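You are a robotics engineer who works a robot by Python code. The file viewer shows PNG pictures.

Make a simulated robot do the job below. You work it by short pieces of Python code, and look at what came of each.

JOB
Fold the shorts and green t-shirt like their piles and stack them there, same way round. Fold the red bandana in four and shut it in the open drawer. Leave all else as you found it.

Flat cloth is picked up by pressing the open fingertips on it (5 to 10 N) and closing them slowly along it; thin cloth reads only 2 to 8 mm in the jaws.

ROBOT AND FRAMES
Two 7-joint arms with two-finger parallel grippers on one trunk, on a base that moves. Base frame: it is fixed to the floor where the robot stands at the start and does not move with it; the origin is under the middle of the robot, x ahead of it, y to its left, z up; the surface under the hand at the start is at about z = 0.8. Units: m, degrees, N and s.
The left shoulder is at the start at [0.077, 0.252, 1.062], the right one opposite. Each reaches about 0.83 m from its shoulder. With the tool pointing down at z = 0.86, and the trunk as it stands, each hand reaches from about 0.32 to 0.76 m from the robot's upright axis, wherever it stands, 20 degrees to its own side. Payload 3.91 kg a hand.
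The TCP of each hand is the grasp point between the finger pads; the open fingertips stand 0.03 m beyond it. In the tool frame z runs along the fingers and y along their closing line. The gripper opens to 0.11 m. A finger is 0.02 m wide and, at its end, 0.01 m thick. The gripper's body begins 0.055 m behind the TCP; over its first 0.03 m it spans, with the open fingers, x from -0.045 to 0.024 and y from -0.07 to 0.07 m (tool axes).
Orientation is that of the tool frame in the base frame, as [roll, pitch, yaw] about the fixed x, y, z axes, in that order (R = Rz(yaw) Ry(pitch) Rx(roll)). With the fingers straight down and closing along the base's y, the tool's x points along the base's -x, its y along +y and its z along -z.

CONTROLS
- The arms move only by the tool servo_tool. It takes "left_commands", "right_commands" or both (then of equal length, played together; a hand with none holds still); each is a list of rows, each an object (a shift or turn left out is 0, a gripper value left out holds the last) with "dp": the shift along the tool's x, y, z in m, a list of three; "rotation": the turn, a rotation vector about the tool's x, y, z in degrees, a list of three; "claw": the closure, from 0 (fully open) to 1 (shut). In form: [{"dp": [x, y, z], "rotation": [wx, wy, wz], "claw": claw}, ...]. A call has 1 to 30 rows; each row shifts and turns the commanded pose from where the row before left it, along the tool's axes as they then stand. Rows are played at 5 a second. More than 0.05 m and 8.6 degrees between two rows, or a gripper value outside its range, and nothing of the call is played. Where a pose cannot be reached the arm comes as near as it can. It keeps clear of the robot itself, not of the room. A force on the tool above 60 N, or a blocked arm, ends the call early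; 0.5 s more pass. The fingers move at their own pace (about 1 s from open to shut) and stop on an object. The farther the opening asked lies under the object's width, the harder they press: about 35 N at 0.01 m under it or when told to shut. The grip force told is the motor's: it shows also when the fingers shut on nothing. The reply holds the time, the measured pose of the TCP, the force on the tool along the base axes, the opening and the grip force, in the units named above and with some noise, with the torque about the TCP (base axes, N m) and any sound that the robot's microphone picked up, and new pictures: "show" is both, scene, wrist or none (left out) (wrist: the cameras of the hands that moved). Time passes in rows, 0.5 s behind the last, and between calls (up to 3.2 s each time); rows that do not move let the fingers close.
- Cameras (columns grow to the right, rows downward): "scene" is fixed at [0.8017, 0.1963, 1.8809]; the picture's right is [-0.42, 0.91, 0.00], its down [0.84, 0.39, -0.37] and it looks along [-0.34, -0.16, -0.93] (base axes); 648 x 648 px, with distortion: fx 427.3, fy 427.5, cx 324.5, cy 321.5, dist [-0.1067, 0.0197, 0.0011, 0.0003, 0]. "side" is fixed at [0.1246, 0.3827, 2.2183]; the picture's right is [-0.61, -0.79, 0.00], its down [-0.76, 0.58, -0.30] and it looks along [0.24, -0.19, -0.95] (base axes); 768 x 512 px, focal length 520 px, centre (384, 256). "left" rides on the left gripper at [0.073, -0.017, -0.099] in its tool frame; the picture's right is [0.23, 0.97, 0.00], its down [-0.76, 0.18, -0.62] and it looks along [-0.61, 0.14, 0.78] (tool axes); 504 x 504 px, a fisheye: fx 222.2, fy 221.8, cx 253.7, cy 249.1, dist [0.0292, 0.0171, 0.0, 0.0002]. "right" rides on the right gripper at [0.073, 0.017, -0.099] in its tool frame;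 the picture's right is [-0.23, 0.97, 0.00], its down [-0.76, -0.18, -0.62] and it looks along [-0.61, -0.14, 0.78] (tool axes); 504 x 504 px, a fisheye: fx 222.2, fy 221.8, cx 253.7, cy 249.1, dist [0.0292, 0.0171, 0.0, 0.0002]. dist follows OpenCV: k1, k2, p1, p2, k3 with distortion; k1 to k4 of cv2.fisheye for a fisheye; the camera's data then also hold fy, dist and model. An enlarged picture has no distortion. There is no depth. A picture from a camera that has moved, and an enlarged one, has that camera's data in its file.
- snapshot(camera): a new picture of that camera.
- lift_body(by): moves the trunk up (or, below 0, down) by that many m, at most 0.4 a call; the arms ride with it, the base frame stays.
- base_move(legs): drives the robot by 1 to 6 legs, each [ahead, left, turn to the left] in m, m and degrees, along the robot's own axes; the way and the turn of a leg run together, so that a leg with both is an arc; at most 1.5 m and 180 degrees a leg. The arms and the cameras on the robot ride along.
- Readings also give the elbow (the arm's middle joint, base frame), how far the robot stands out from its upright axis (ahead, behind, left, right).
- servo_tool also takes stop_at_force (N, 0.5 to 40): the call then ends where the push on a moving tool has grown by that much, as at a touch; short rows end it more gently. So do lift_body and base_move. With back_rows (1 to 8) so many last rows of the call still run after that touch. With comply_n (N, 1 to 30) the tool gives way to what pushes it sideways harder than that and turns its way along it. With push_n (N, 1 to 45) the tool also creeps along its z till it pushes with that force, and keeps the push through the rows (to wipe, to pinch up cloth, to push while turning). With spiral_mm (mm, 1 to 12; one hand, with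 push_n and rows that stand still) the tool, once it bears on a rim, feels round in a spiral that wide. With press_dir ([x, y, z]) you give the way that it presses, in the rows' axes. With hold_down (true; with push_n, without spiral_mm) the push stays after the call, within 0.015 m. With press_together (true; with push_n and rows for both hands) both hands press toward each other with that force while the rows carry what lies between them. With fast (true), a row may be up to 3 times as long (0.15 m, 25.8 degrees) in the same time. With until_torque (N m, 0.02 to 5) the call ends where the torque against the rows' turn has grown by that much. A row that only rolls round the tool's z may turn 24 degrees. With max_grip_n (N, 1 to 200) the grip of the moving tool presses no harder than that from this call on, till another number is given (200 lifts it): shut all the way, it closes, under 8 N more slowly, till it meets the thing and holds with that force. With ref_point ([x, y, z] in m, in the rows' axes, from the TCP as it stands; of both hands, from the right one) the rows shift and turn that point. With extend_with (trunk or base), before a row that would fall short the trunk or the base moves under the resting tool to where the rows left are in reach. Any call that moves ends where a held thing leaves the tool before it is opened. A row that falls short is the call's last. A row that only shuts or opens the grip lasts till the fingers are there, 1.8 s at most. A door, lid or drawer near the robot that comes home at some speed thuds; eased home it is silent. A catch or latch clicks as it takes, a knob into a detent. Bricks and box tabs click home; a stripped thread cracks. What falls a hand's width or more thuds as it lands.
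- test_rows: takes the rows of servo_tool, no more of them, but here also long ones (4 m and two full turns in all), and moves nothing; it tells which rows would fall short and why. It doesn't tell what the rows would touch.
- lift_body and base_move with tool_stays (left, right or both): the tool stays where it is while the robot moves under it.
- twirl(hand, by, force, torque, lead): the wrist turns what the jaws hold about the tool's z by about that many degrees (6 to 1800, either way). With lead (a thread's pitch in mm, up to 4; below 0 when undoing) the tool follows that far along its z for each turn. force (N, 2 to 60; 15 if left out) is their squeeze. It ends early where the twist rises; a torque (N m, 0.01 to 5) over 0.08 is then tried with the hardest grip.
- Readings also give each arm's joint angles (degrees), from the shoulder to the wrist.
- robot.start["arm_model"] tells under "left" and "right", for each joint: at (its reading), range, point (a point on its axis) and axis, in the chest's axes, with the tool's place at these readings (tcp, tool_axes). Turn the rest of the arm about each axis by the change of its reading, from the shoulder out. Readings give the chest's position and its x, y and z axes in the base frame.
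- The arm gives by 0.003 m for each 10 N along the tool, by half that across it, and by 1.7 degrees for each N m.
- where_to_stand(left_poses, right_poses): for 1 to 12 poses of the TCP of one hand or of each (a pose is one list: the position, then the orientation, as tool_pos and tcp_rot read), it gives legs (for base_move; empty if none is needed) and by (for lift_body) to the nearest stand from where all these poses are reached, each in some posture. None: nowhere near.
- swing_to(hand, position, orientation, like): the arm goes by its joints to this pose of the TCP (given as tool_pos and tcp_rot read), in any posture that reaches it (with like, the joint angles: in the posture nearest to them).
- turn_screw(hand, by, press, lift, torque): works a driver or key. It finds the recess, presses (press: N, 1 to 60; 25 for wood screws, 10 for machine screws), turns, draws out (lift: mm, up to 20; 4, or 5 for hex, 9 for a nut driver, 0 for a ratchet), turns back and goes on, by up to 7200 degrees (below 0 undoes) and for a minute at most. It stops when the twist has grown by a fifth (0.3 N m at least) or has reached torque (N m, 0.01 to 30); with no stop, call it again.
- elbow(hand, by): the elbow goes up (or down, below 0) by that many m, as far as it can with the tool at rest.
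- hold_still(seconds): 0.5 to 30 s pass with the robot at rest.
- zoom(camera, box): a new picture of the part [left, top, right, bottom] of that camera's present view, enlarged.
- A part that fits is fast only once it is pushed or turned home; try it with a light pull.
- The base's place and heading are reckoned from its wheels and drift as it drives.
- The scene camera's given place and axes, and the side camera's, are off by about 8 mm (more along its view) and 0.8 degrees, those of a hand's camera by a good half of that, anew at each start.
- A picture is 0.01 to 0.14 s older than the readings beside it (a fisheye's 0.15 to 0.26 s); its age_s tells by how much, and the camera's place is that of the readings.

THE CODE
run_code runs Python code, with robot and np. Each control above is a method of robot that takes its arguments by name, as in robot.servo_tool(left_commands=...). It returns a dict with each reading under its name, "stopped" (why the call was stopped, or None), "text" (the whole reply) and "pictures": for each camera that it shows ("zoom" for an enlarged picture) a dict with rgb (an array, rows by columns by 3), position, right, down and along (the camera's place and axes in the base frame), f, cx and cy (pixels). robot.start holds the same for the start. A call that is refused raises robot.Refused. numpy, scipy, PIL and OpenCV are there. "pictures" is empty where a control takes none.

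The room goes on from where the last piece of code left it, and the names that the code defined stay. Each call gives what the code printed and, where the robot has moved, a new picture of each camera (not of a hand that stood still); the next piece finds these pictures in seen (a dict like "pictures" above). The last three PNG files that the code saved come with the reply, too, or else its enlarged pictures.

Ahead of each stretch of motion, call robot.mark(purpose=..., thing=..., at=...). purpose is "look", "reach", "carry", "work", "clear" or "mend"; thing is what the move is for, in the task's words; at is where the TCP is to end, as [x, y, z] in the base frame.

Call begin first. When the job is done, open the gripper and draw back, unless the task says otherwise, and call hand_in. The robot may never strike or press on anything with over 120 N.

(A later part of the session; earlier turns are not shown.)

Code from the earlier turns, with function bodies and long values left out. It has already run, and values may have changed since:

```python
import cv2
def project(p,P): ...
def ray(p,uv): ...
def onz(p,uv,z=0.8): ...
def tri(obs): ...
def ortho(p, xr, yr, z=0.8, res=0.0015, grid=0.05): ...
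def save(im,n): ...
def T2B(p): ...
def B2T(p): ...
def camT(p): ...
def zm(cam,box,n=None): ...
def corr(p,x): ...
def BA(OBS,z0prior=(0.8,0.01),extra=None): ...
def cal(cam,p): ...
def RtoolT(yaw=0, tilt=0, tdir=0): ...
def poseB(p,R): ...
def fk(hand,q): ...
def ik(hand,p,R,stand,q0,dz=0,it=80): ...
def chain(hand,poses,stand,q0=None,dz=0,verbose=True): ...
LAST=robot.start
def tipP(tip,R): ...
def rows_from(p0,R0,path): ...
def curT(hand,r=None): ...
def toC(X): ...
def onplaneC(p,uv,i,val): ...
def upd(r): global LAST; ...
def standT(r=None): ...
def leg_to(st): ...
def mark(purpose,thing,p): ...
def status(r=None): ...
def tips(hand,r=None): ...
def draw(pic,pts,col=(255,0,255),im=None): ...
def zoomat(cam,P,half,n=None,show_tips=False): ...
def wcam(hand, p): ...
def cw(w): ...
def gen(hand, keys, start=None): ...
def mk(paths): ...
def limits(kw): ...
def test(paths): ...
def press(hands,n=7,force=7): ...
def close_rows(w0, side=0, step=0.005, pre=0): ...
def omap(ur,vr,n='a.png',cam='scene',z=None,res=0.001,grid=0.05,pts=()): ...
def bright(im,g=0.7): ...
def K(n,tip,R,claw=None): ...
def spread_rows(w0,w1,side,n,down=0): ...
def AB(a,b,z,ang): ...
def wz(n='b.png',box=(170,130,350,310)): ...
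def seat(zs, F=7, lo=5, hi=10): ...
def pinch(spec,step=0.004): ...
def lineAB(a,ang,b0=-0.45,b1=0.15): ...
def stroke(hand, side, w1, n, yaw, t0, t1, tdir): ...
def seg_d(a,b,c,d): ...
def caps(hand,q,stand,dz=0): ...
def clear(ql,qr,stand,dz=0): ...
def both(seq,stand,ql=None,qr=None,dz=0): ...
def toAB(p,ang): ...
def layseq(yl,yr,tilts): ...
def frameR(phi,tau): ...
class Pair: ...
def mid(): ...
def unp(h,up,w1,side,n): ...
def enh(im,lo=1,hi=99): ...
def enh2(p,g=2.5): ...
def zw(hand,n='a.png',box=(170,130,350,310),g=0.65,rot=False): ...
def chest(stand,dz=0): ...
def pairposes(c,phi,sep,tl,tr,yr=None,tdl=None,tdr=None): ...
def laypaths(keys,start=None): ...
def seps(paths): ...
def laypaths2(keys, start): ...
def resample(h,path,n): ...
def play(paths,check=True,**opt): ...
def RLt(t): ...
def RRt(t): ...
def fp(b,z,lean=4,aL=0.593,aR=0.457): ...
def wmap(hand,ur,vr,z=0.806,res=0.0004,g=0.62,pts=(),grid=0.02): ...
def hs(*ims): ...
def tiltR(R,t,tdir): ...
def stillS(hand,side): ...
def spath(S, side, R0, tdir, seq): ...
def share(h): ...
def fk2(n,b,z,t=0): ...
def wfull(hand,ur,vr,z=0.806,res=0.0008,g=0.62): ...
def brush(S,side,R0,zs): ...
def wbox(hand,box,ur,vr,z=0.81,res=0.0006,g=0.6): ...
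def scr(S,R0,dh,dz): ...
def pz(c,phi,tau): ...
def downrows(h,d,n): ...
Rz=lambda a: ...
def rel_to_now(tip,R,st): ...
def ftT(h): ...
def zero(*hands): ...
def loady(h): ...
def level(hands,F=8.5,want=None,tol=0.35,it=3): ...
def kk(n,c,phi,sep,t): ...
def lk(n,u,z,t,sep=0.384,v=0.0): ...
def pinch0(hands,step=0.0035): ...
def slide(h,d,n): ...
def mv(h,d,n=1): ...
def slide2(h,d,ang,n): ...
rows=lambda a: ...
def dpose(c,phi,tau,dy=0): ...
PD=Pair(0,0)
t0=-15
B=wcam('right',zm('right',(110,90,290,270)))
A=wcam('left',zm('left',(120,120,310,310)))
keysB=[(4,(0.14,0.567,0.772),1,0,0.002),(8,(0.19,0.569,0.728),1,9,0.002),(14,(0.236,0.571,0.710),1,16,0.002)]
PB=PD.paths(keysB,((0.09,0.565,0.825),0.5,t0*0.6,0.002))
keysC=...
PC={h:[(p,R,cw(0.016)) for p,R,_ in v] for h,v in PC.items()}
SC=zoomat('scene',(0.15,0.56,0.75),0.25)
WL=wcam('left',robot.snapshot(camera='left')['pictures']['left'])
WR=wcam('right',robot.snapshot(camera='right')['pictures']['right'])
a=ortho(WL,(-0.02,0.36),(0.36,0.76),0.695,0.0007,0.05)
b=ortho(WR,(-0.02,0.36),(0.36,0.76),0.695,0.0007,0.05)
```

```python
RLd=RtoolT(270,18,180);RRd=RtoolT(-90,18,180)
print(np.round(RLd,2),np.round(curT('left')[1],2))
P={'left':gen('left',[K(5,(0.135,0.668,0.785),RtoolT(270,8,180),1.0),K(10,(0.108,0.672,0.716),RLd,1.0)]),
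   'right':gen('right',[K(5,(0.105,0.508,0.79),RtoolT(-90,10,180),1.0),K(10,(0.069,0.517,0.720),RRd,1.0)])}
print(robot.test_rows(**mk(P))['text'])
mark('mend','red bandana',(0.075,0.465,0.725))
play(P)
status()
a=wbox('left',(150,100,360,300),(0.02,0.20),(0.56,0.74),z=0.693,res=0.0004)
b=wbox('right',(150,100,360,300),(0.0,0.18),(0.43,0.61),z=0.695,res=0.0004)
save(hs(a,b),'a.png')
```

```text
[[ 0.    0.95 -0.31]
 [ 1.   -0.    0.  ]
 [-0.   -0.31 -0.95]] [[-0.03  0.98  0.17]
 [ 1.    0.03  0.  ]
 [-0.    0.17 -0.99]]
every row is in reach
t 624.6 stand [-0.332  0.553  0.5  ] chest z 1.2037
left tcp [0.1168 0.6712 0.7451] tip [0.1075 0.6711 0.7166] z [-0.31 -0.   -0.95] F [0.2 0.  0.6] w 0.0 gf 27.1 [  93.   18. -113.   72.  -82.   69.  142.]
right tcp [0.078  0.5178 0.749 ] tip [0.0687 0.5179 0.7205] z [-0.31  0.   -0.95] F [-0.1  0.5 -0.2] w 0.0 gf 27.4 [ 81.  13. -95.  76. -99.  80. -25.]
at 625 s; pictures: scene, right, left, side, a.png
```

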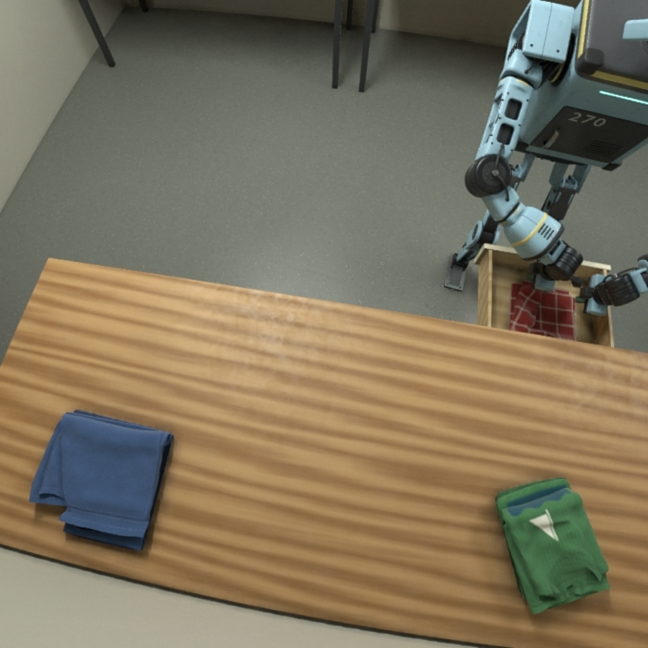

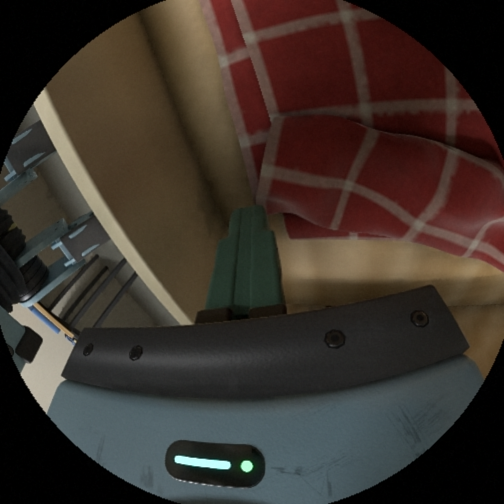

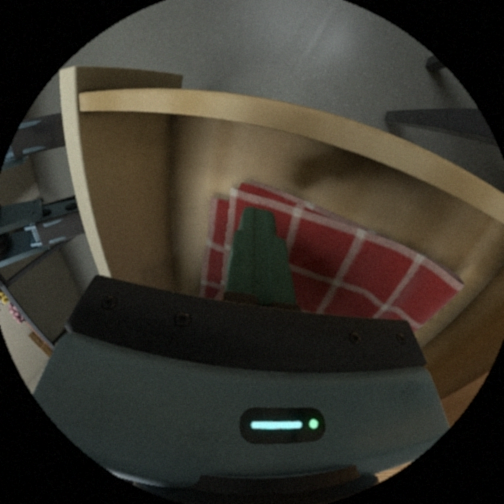

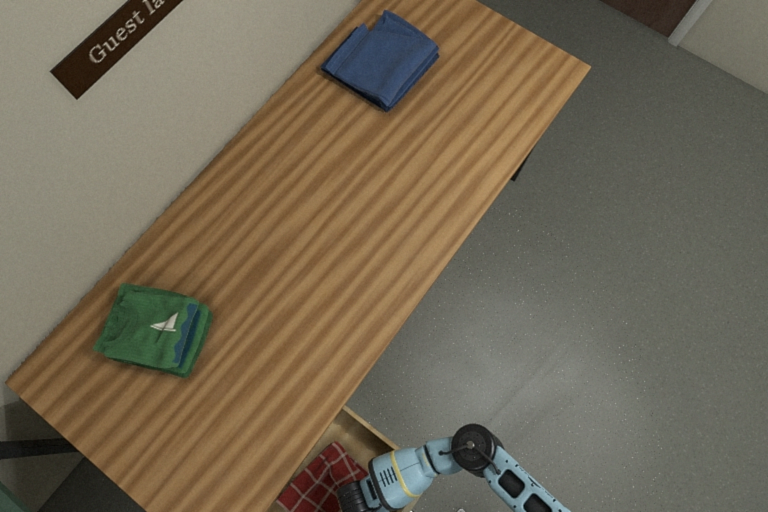

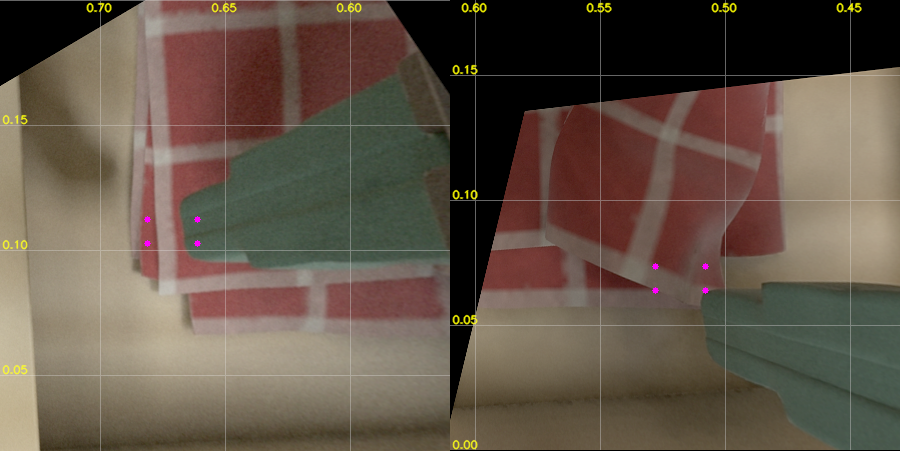

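```python
upd(robot.servo_tool(left_commands=mv('left',(0.003,-0.001,-0.014),3),right_commands=mv('right',(0.001,0.001,-0.015),3)))
status()
upd(robot.servo_tool(left_commands=[{'dp':[0,0,0]}]*5,right_commands=[{'dp':[0,0,0]}]*5,push_n=3.5))
status()
```

```text
t 625.6 stand [-0.332  0.553  0.5  ] chest z 1.2037
left tcp [0.1203 0.6709 0.7309] tip [0.111  0.6708 0.7024] z [-0.31 -0.   -0.95] F [-0.1 -0.5  0.2] w 0.0 gf 28.0 [  91.   16. -113.   69.  -82.   68.  140.]
right tcp [0.0793 0.5188 0.7336] tip [0.0701 0.5188 0.7051] z [-0.31  0.   -0.95] F [ 0.   0.4 -0.1] w 0.0 gf 26.8 [ 80.  12. -96.  73. -99.  78. -27.]
t 627.0 stand [-0.332  0.553  0.5  ] chest z 1.2037
left tcp [0.1178 0.6708 0.7242] tip [0.1085 0.6707 0.6957] z [-0.31 -0.   -0.95] F [-0.  -0.1  0.3] w 0.0 gf 27.4 [  90.   16. -113.   68.  -82.   68.  140.]
right tcp [0.077  0.5184 0.7264] tip [0.0677 0.5184 0.6979] z [-0.31  0.   -0.95] F [-0.   0.6 -0.2] w 0.0 gf 27.4 [  79.   12.  -96.   72. -100.   78.  -27.]
at 627 s; pictures: scene, right, left, side
```

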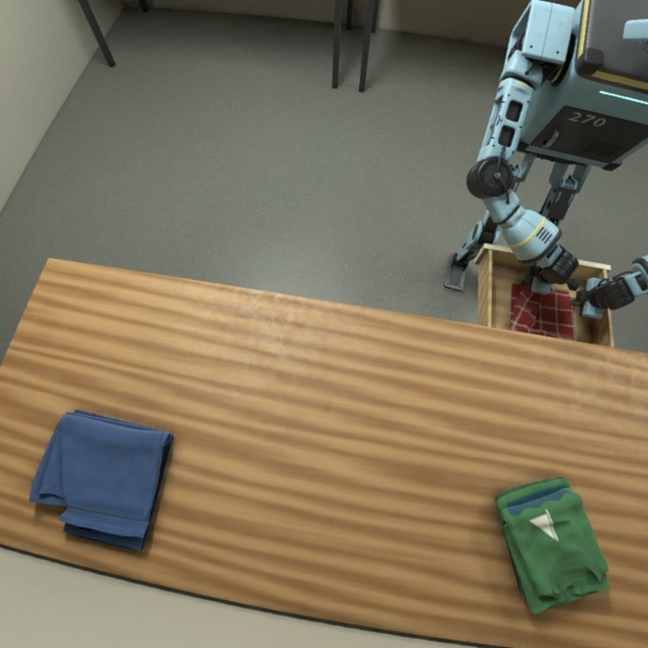

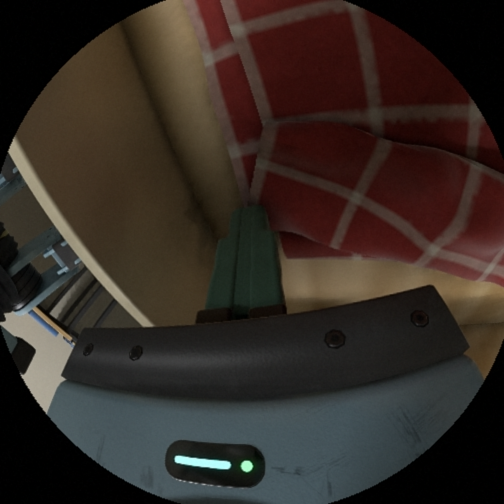

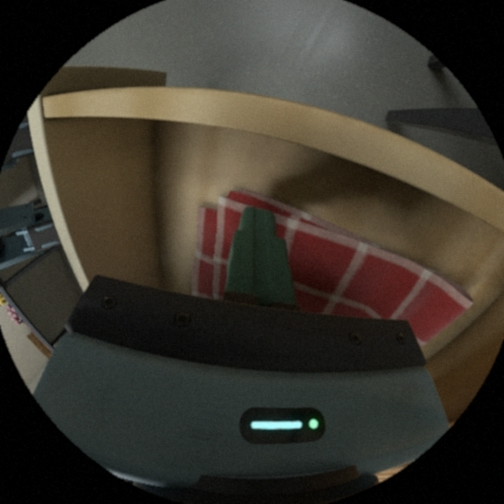

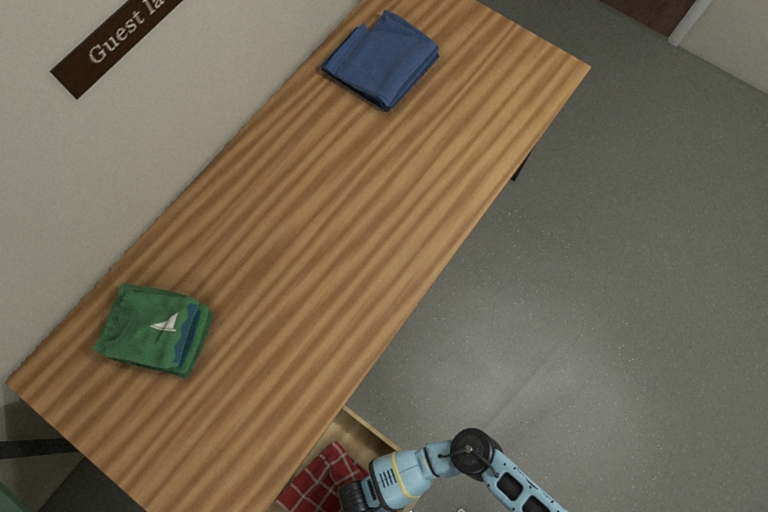

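```python
upd(robot.servo_tool(left_commands=mv('left',(0.0,-0.003,-0.002),2)+[{'dp':[0,0,0]}]*4,right_commands=mv('right',(0.002,0.0,-0.002),2)+[{'dp':[0,0,0]}]*4,push_n=3.5))
status()
```

```text
t 628.7 stand [-0.332  0.553  0.5  ] chest z 1.2037
left tcp [0.1153 0.6679 0.7144] tip [0.106  0.6678 0.6859] z [-0.31 -0.   -0.95] F [-0.2 -0.6  1.1] w 0.0 gf 27.5 [  89.   15. -113.   67.  -83.   67.  140.]
right tcp [0.0764 0.5183 0.7163] tip [0.0672 0.5184 0.6878] z [-0.31  0.   -0.95] F [0.1 0.6 0.6] w 0.0 gf 27.2 [  78.   11.  -96.   70. -100.   77.  -28.]
at 629 s; pictures: scene, right, left, side
```

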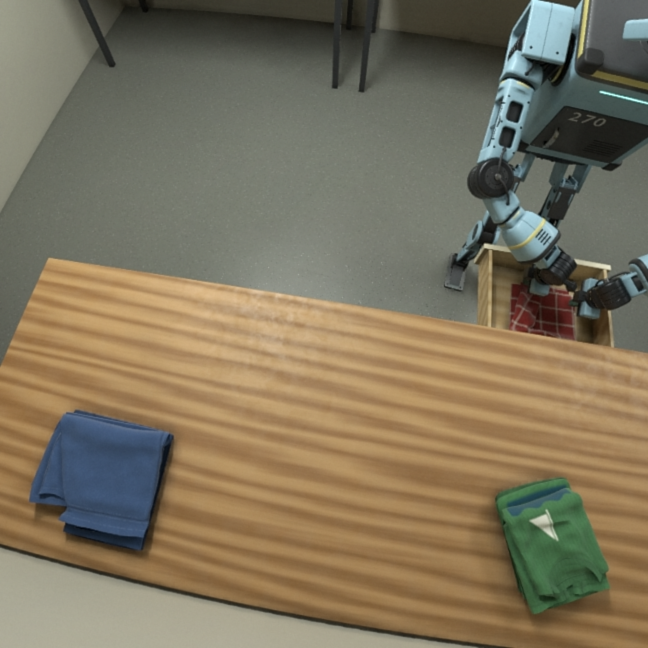

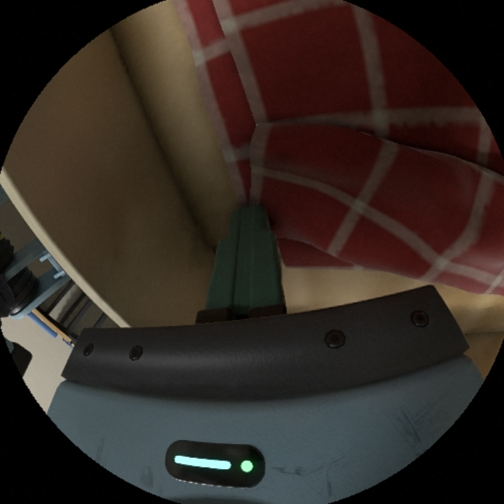

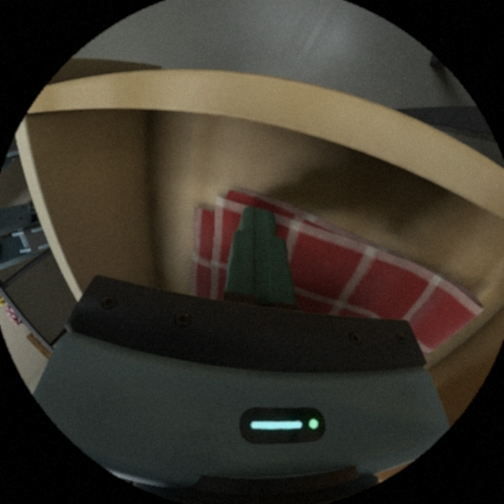

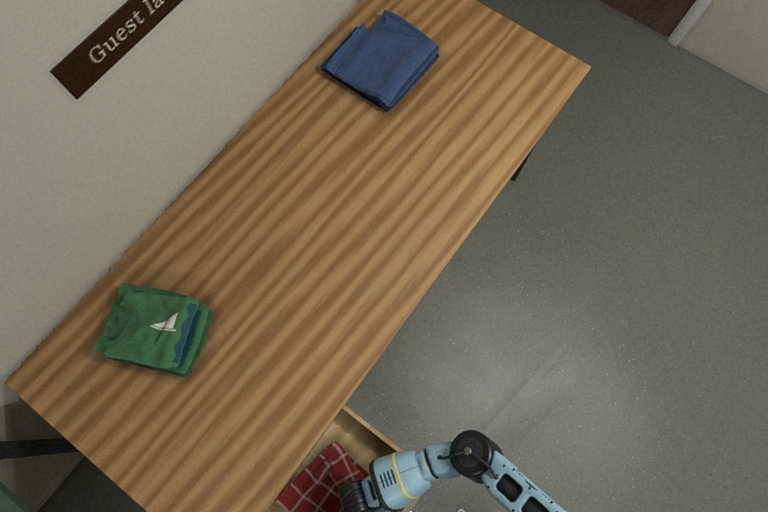

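```python
rr=[{'dp':[0,0,0.0005]}]*2+[{'dp':[0,0,0]}]+slide('right',(0.004,-0.049,0),8)
ll=[{'dp':[0,0,0.0006]}]*2+[{'dp':[0,0,0]}]*(len(rr)-2)
upd(robot.servo_tool(left_commands=ll,right_commands=rr,push_n=3.5))
status()
SC=zoomat('scene',(0.15,0.56,0.72),0.2);save(bright(SC['rgb'],0.7),'c.png')
WL=wcam('left',robot.snapshot(camera='left')['pictures']['left']);WR=wcam('right',robot.snapshot(camera='right')['pictures']['right'])
a=ortho(WL,(-0.02,0.36),(0.36,0.76),0.686,0.0007,0.05);b=ortho(WR,(-0.02,0.36),(0.36,0.76),0.686,0.0007,0.05)
save(hs(bright(a,0.55),bright(b,0.55)),'a.png')
```

```text
t 631.3 stand [-0.332  0.553  0.5  ] chest z 1.2037
left tcp [0.115  0.6675 0.714 ] tip [0.1057 0.6674 0.6855] z [-0.31 -0.   -0.95] F [-0.  -0.9  3.1] w 0.0 gf 27.3 [  89.   15. -113.   67.  -83.   67.  140.]
right tcp [0.0791 0.4703 0.7132] tip [0.0699 0.4704 0.6847] z [-0.31  0.   -0.95] F [-1.2  1.9  2.8] w 0.0 gf 27.2 [  78.   18.  -96.   75. -100.   76.  -31.]
at 631 s; pictures: scene, right, side, c.png, a.png
```

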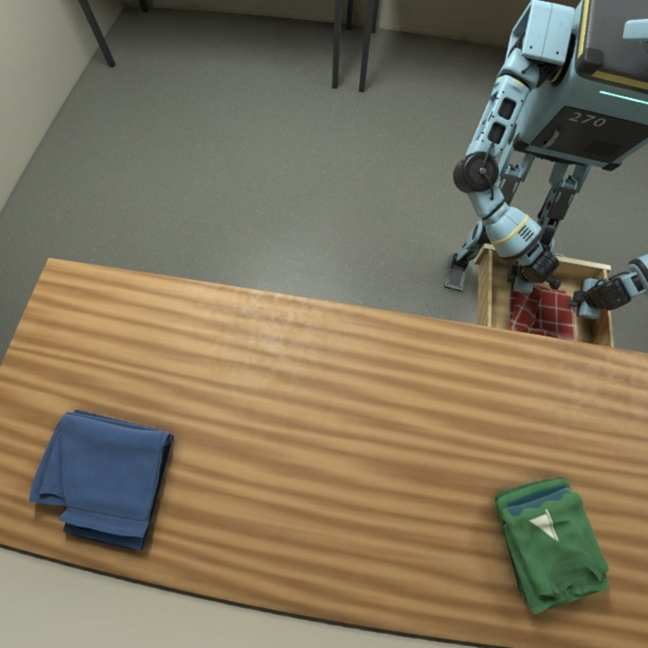

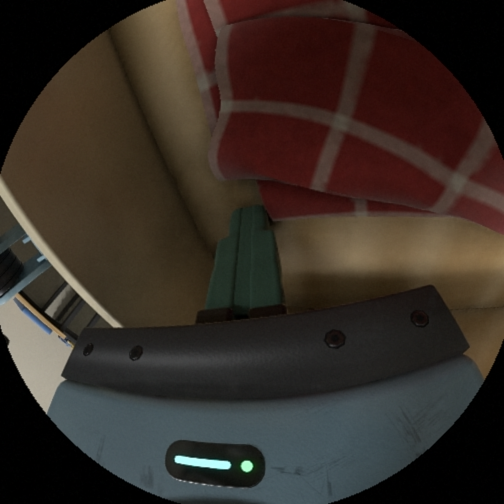

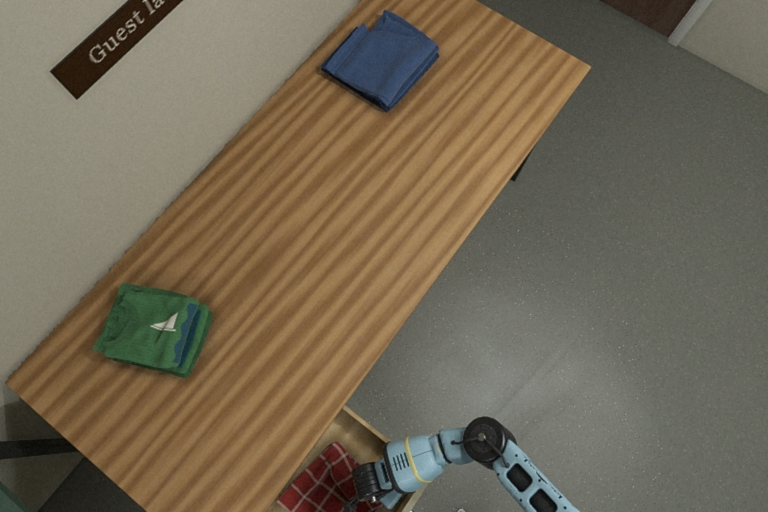

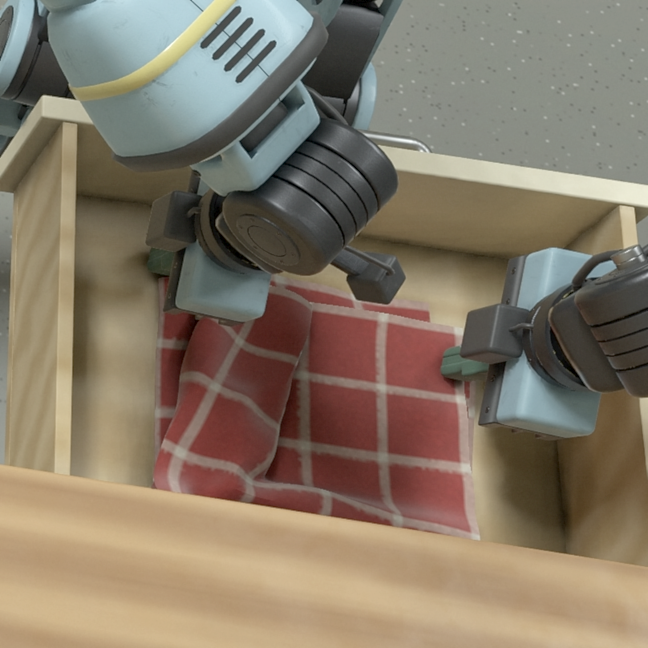

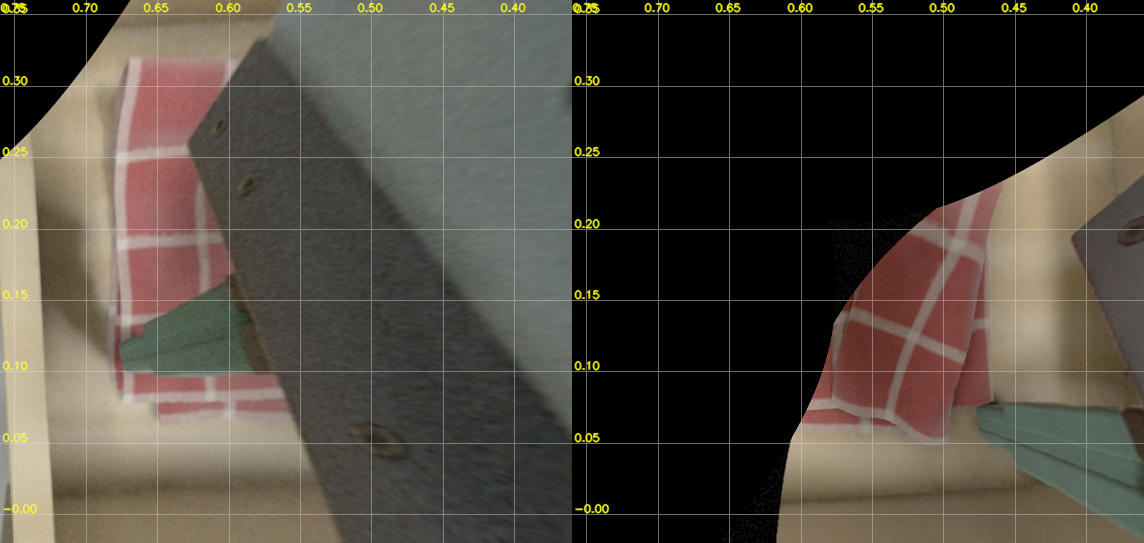

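```python
SC=zoomat('scene',(0.12,0.60,0.80),0.17)
def box(h,x,y,z):
    p,R=curT(h);return np.array([p+R@np.array([a,b,c]) for a in x for b in y for c in z])
im=np.ascontiguousarray(bright(SC['rgb'],0.7))
# offset told->scene from the left fingertip
tipL=curT('left')[0]+0.03*curT('left')[1][:,2]
off=np.array([0.033,-0.005,0.0])
def drawbox(B,col):
    q=project(SC,B+off)
    for i in range(8):
        for k in(1,2,4):
            j=i^k
            if j>i:cv2.line(im,tuple(np.round(q[i]).astype(int)),tuple(np.round(q[j]).astype(int)),col,1)
for h in('left','right'):
    drawbox(box(h,(-0.01,0.01),(-0.01,0.01),(0.03,0.0)),(255,0,255))
    drawbox(box(h,(-0.024,0.024),(-0.07,0.07),(-0.055,-0.085)),(255,255,0))
    drawbox(box(h,(-0.06,-0.024),(-0.02,0.02),(-0.07,-0.11)),(0,255,255))
    drawbox(box(h,(0.06,0.09),(-0.035,0.0) if h=='left' else (0,0.035),(-0.095,-0.125)),(0,255,0))
save(im,'a.png')
B=wcam('right',zm('right',(170,0,470,260)));save(bright(B['rgb'],0.55),'b.png')
```

```text
at 631 s; pictures: a.png, b.png
```

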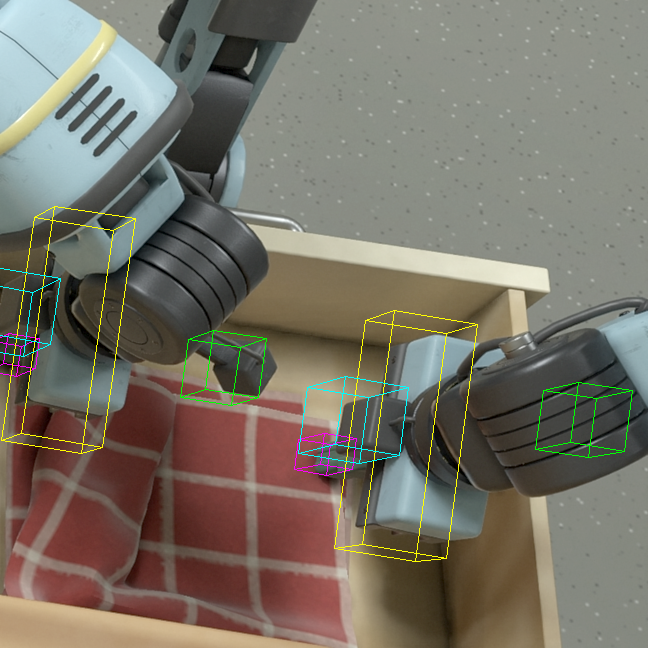

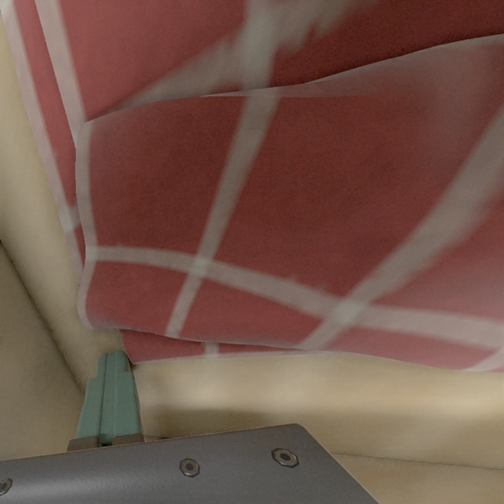

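```python
RLp=tiltR(RtoolT(270,18,180),6,-90);RRp=RtoolT(-90,31,90)
st=standT()
both([(tipP((0.093,0.646,0.687),RLp),tipP((0.104,0.558,0.692),RRp)),(tipP((0.093,0.646,0.687),RLp),tipP((0.102,0.492,0.688),RtoolT(-90,14,90)))],st,dz=0.13)
P={'left':gen('left',[K(2,(0.104,0.666,0.702),RLd),K(6,(0.095,0.648,0.706),RLp),K(11,(0.093,0.646,0.696),RLp)]),
   'right':gen('right',[K(3,(0.078,0.470,0.722),RtoolT(-90,14,170)),K(8,(0.103,0.545,0.728),RtoolT(-90,29,93)),K(11,(0.104,0.558,0.712),RRp)])}
print(limits(mk(P)));print(robot.test_rows(**mk(P))['text'])
P2={h:v+[tipP((0.093,0.646,0.687),RLp)+(None,) if h=='left' else tipP((0.104,0.558,0.692),RRp)+(None,)] for h,v in P.items()}
print(robot.test_rows(**mk(P2))['text'])
```

```text
L [0.1  0.65 0.72] 0.000 [  88   17 -111   71  -82   63  140] R [0.1  0.54 0.72] 0.000 [  70   24  -88   83 -108   45  -35] (np.float64(0.043), 'wrist', 'cam')
L [0.1  0.65 0.72] 0.000 [  88   17 -111   71  -82   63  140] R [0.1  0.48 0.72] 0.000 [  75   26  -94   88 -116   58  -24] (np.float64(0.062), 'wrist', 'cam')
{'left_commands': (11, np.float64(0.009), np.float64(2.0)), 'right_commands': (11, np.float64(0.018), np.float64(7.7))}
every row is in reach
every row is in reach
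at 631 s; pictures: scene, side
```

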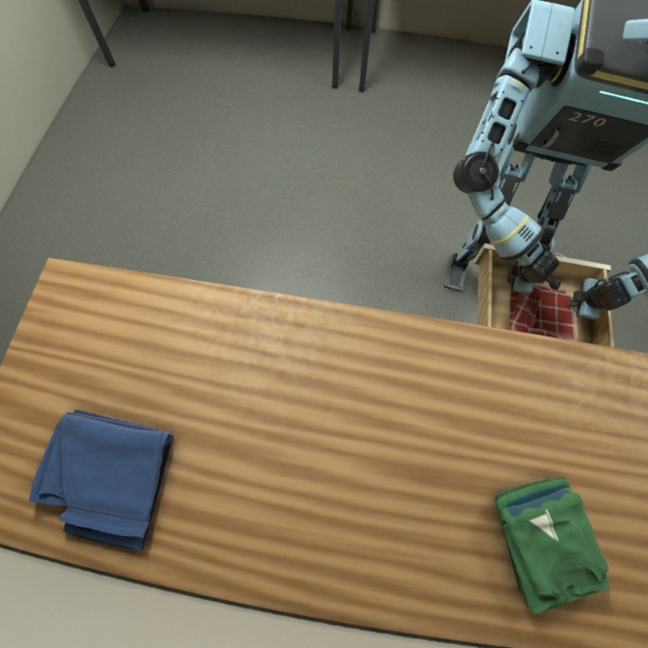

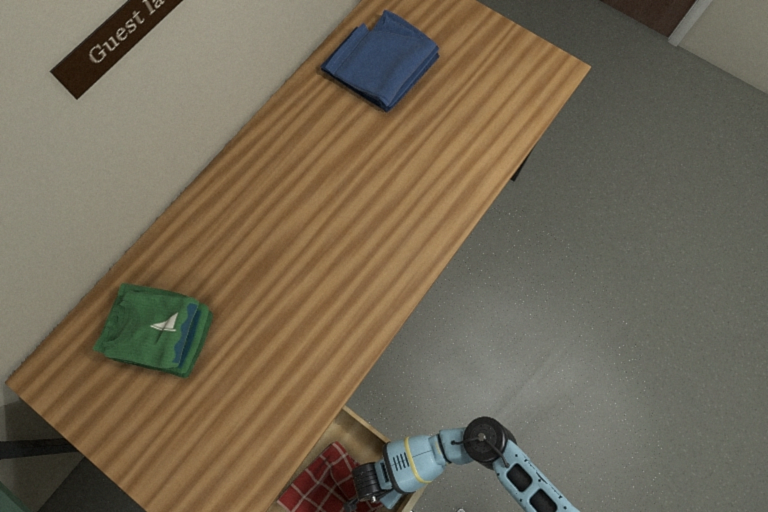

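```python
RRp=RtoolT(-90,23,90)
P={'left':gen('left',[K(2,(0.104,0.666,0.702),RLd),K(6,(0.095,0.648,0.706),RLp),K(10,(0.093,0.646,0.696),RLp)]),
   'right':gen('right',[K(3,(0.078,0.470,0.722),RtoolT(-90,14,170)),K(7,(0.103,0.543,0.728),RtoolT(-90,21,94)),K(10,(0.104,0.558,0.712),RRp)])}
mark('mend','red bandana',(0.103,0.485,0.717))
play(P)
status()
a=wbox('left',(150,100,360,300),(0.02,0.20),(0.54,0.72),z=0.686,res=0.0004)
b=wbox('right',(130,80,380,300),(0.02,0.20),(0.45,0.63),z=0.695,res=0.0004)
save(hs(a,b),'a.png')
SC=zoomat('scene',(0.12,0.56,0.74),0.17);save(bright(SC['rgb'],0.7),'c.png')
```

```text
t 633.8 stand [-0.332  0.553  0.5  ] chest z 1.2037
left tcp [0.1017 0.6494 0.7231] tip [0.0923 0.6464 0.6947] z [-0.31 -0.1  -0.95] F [-0.1 -0.1  0.3] w 0.0 gf 27.5 [  89.   18. -111.   72.  -82.   64.  140.]
right tcp [0.1045 0.5453 0.739 ] tip [0.1043 0.5569 0.7113] z [-0.01  0.39 -0.92] F [-0.2  0.8  0.5] w 0.0 gf 27.2 [  74.   22.  -91.   86. -113.   54.  -25.]
at 634 s; pictures: scene, right, left, side, a.png, c.png
```

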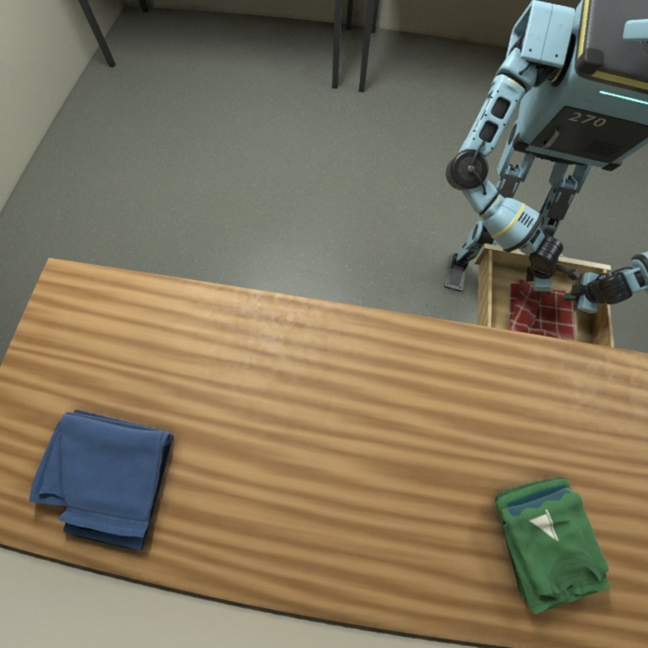

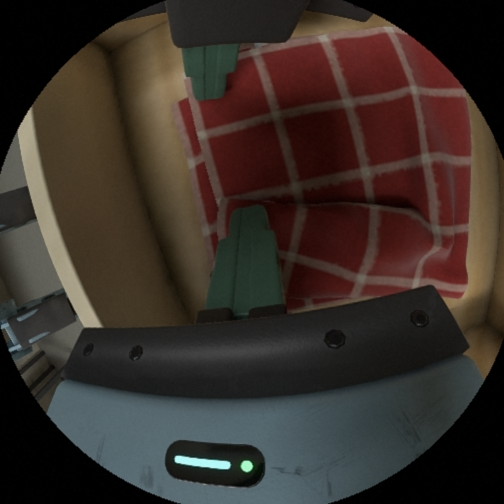

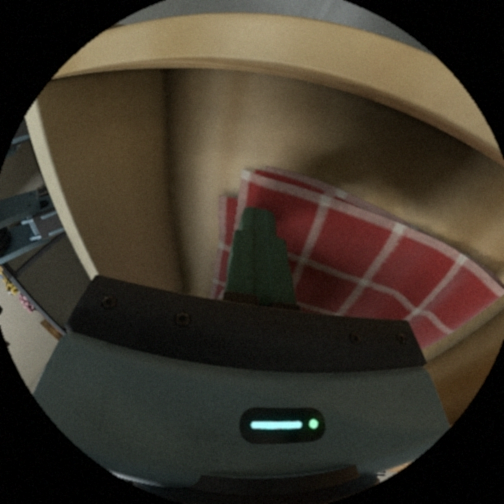

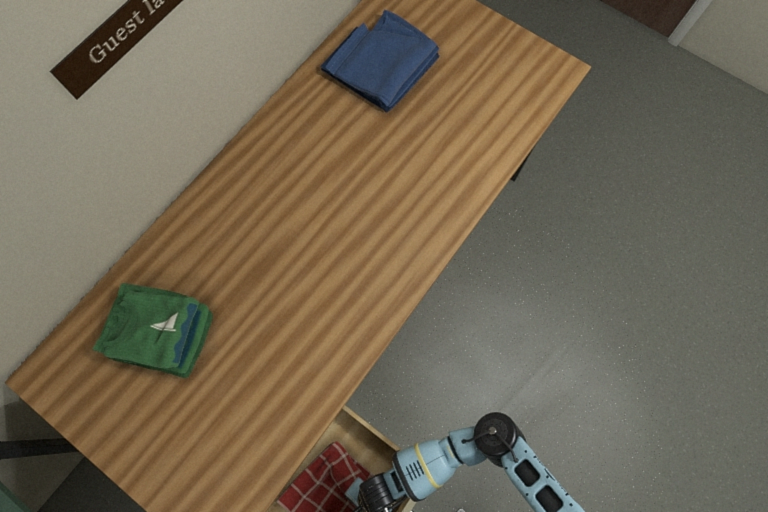

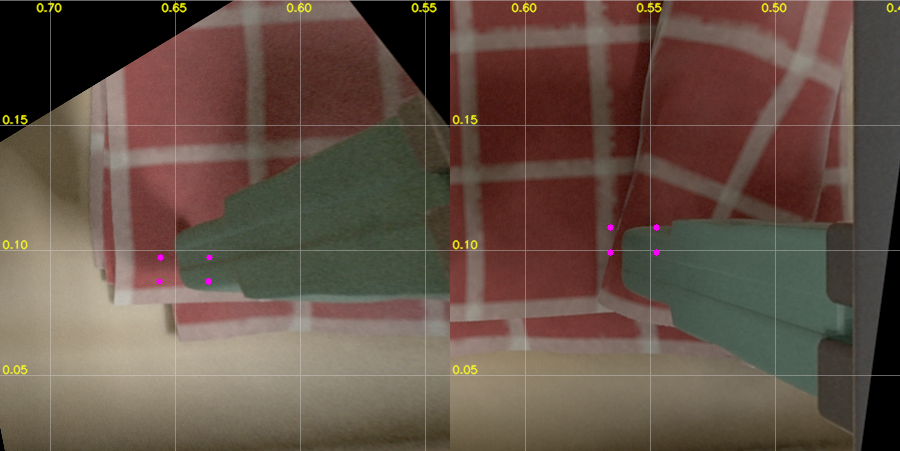

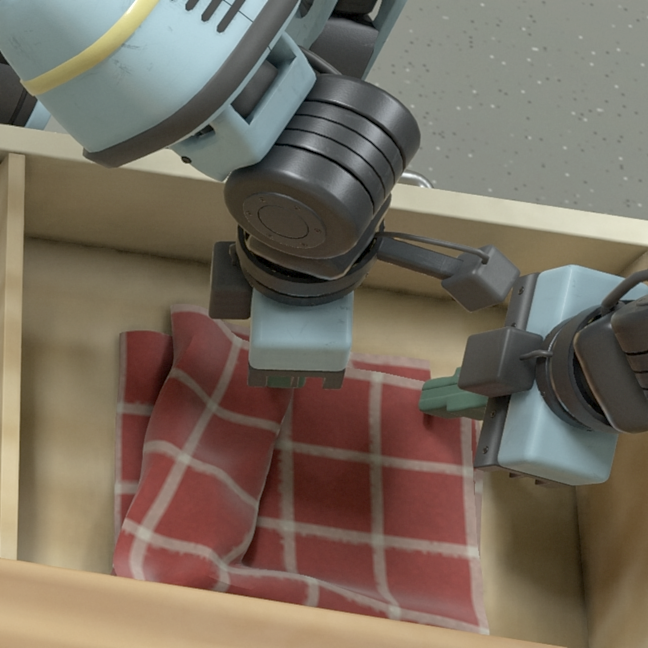

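```python
upd(robot.servo_tool(left_commands=mv('left',(0,-0.009,-0.002),2),right_commands=mv('right',(0,-0.002,-0.009),2)))
seat({'left':0.6866,'right':0.6900},F=3.5,lo=2.0,hi=7)
status()
tl=curT('left');tr=curT('right')[0]+0.03*curT('right')[1][:,2]
if LAST['left_contact_force'][2]>1.8 and LAST['right_contact_force'][2]>1.8:
    P={'right':gen('right',[K(12,tr+np.array([-0.002,-0.064,-0.002]),RtoolT(-90,14,90))])}
    P['left']=[(tl[0],tl[1],None)]*12
    play(P,push_n=3.5)
    status()
b=wbox('right',(130,0,480,300),(0.02,0.30),(0.42,0.70),z=0.688,res=0.0005)
save(b,'a.png')
SC=zoomat('scene',(0.12,0.56,0.74),0.17);save(bright(SC['rgb'],0.7),'c.png')
```

```text
F {'left': 3.5, 'right': 4.2}
t 635.4 stand [-0.332  0.553  0.5  ] chest z 1.2039
left tcp [0.102 0.64  0.715] tip [0.0927 0.637  0.6866] z [-0.31 -0.1  -0.95] F [0.  0.5 3.6] w 0.0 gf 27.2 [  88.   16. -111.   70.  -82.   64.  140.]
right tcp [0.104  0.544  0.7185] tip [0.1039 0.5557 0.6909] z [-0.    0.39 -0.92] F [-0.2 -0.   4.3] w 0.0 gf 27.4 [  73.   21.  -91.   82. -113.   52.  -28.]
t 638.2 stand [-0.332  0.553  0.5  ] chest z 1.2037
left tcp [0.1018 0.6393 0.7147] tip [0.0925 0.6363 0.6863] z [-0.31 -0.1  -0.95] F [-0.1 -1.2  2.9] w 0.0 gf 27.1 [  88.   16. -111.   70.  -82.   64.  140.]
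right tcp [0.1023 0.4875 0.717 ] tip [0.1024 0.4951 0.688 ] z [ 0.01  0.25 -0.97] F [0.1 3.9 7.7] w 0.0 gf 27.3 [  75.   26.  -93.   87. -116.   58.  -24.]
at 638 s; pictures: scene, right, left, side, a.png, c.png
```

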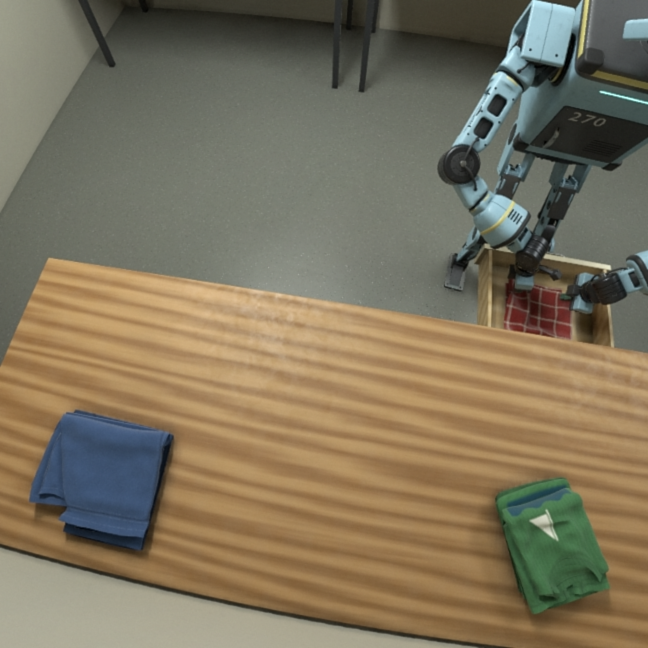

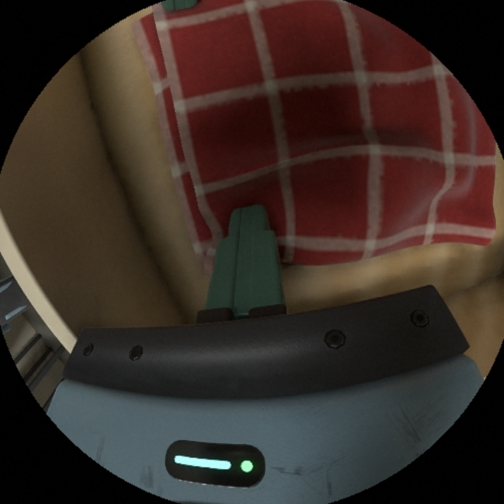

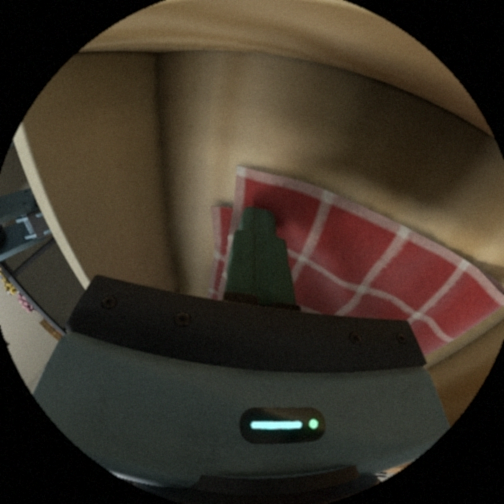

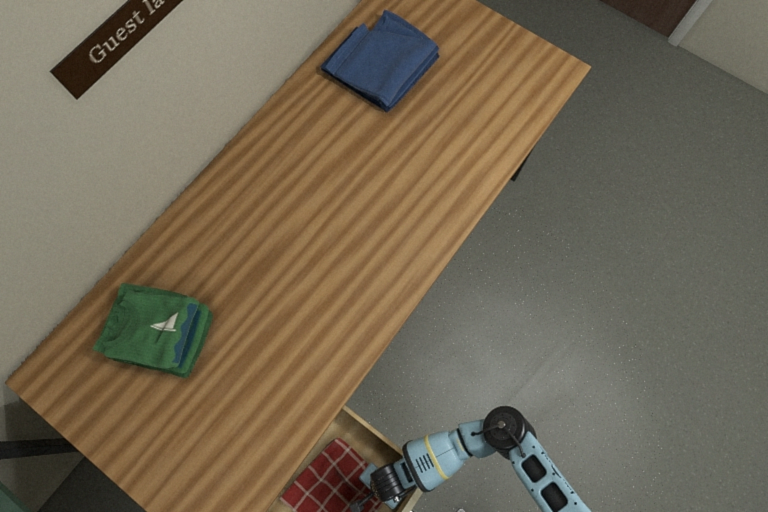

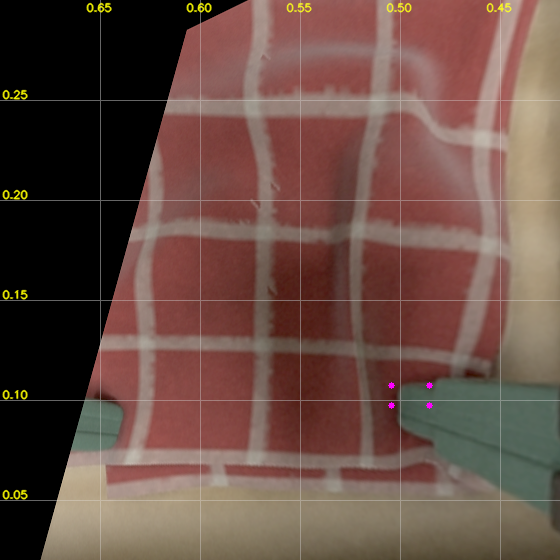

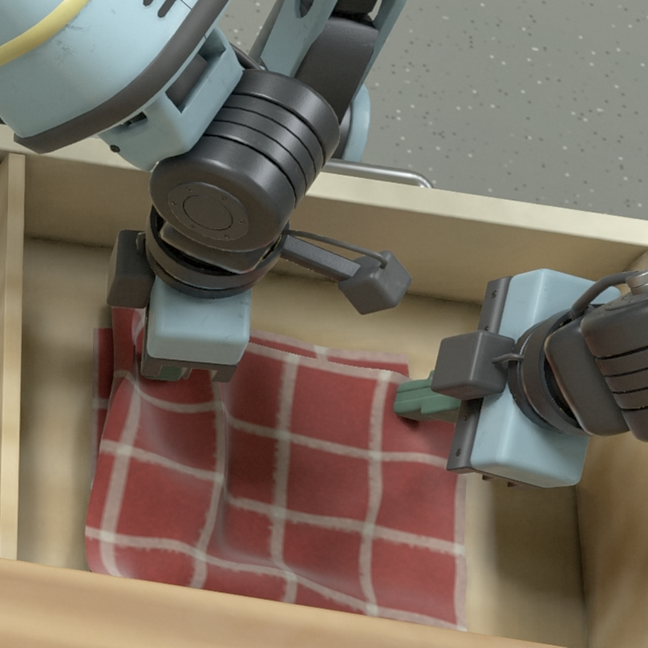

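```python
P={'left':gen('left',[K(2,(0.094,0.637,0.70),RLp),K(7,(0.105,0.66,0.81),RtoolT(262,10,180),cw(0.03)),K(14,(0.09,0.79,0.90),RtoolT(225,0,180),cw(0.08))]),
   'right':gen('right',[K(2,(0.103,0.496,0.702),RtoolT(-90,14,90)),K(7,(0.095,0.505,0.80),RtoolT(-90,5,100)),K(14,(-0.01,0.53,0.835),RtoolT(-88,0,0))])}
mark('clear','red bandana',(-0.01,0.53,0.865))
play(P)
status()
WR=wcam('right',robot.snapshot(camera='right')['pictures']['right']);WL=wcam('left',robot.snapshot(camera='left')['pictures']['left'])
p,im=omap((0.02,0.34),(0.36,0.76),n=None,z=0.69,res=0.0006)
a=ortho(WR,(0.0,0.34),(0.38,0.76),0.686,0.0006,0.05)
save(hs(bright(im,0.7),bright(a,0.6)),'a.png')
B=wcam('right',zm('right',(150,0,460,310)));A=wcam('left',zm('left',(230,60,500,330)))
save(hs(bright(A['rgb'],0.6),bright(B['rgb'],0.6)),'b.png')
SC=zoomat('scene',(0.08,0.56,0.74),0.2);save(bright(SC['rgb'],0.7),'c.png')
```

```text
t 641.7 stand [-0.332  0.553  0.5  ] chest z 1.2047
left tcp [0.09   0.7902 0.9292] tip [0.09   0.7902 0.8992] z [-0.  0. -1.] F [-0.1 -0.2  0.1] w 0.0802 gf 0.1 [ 116.   50. -112.  117.  -94.   73.  111.]
right tcp [-0.0101  0.5279  0.861 ] tip [-0.0102  0.5277  0.831 ] z [-0.   -0.01 -1.  ] F [-0.3  0.7  0. ] w 0.0 gf 27.5 [  86.   19.  -94.  117. -115.   90.    7.]
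at 642 s; pictures: scene, right, left, side, a.png, b.png, c.png
```

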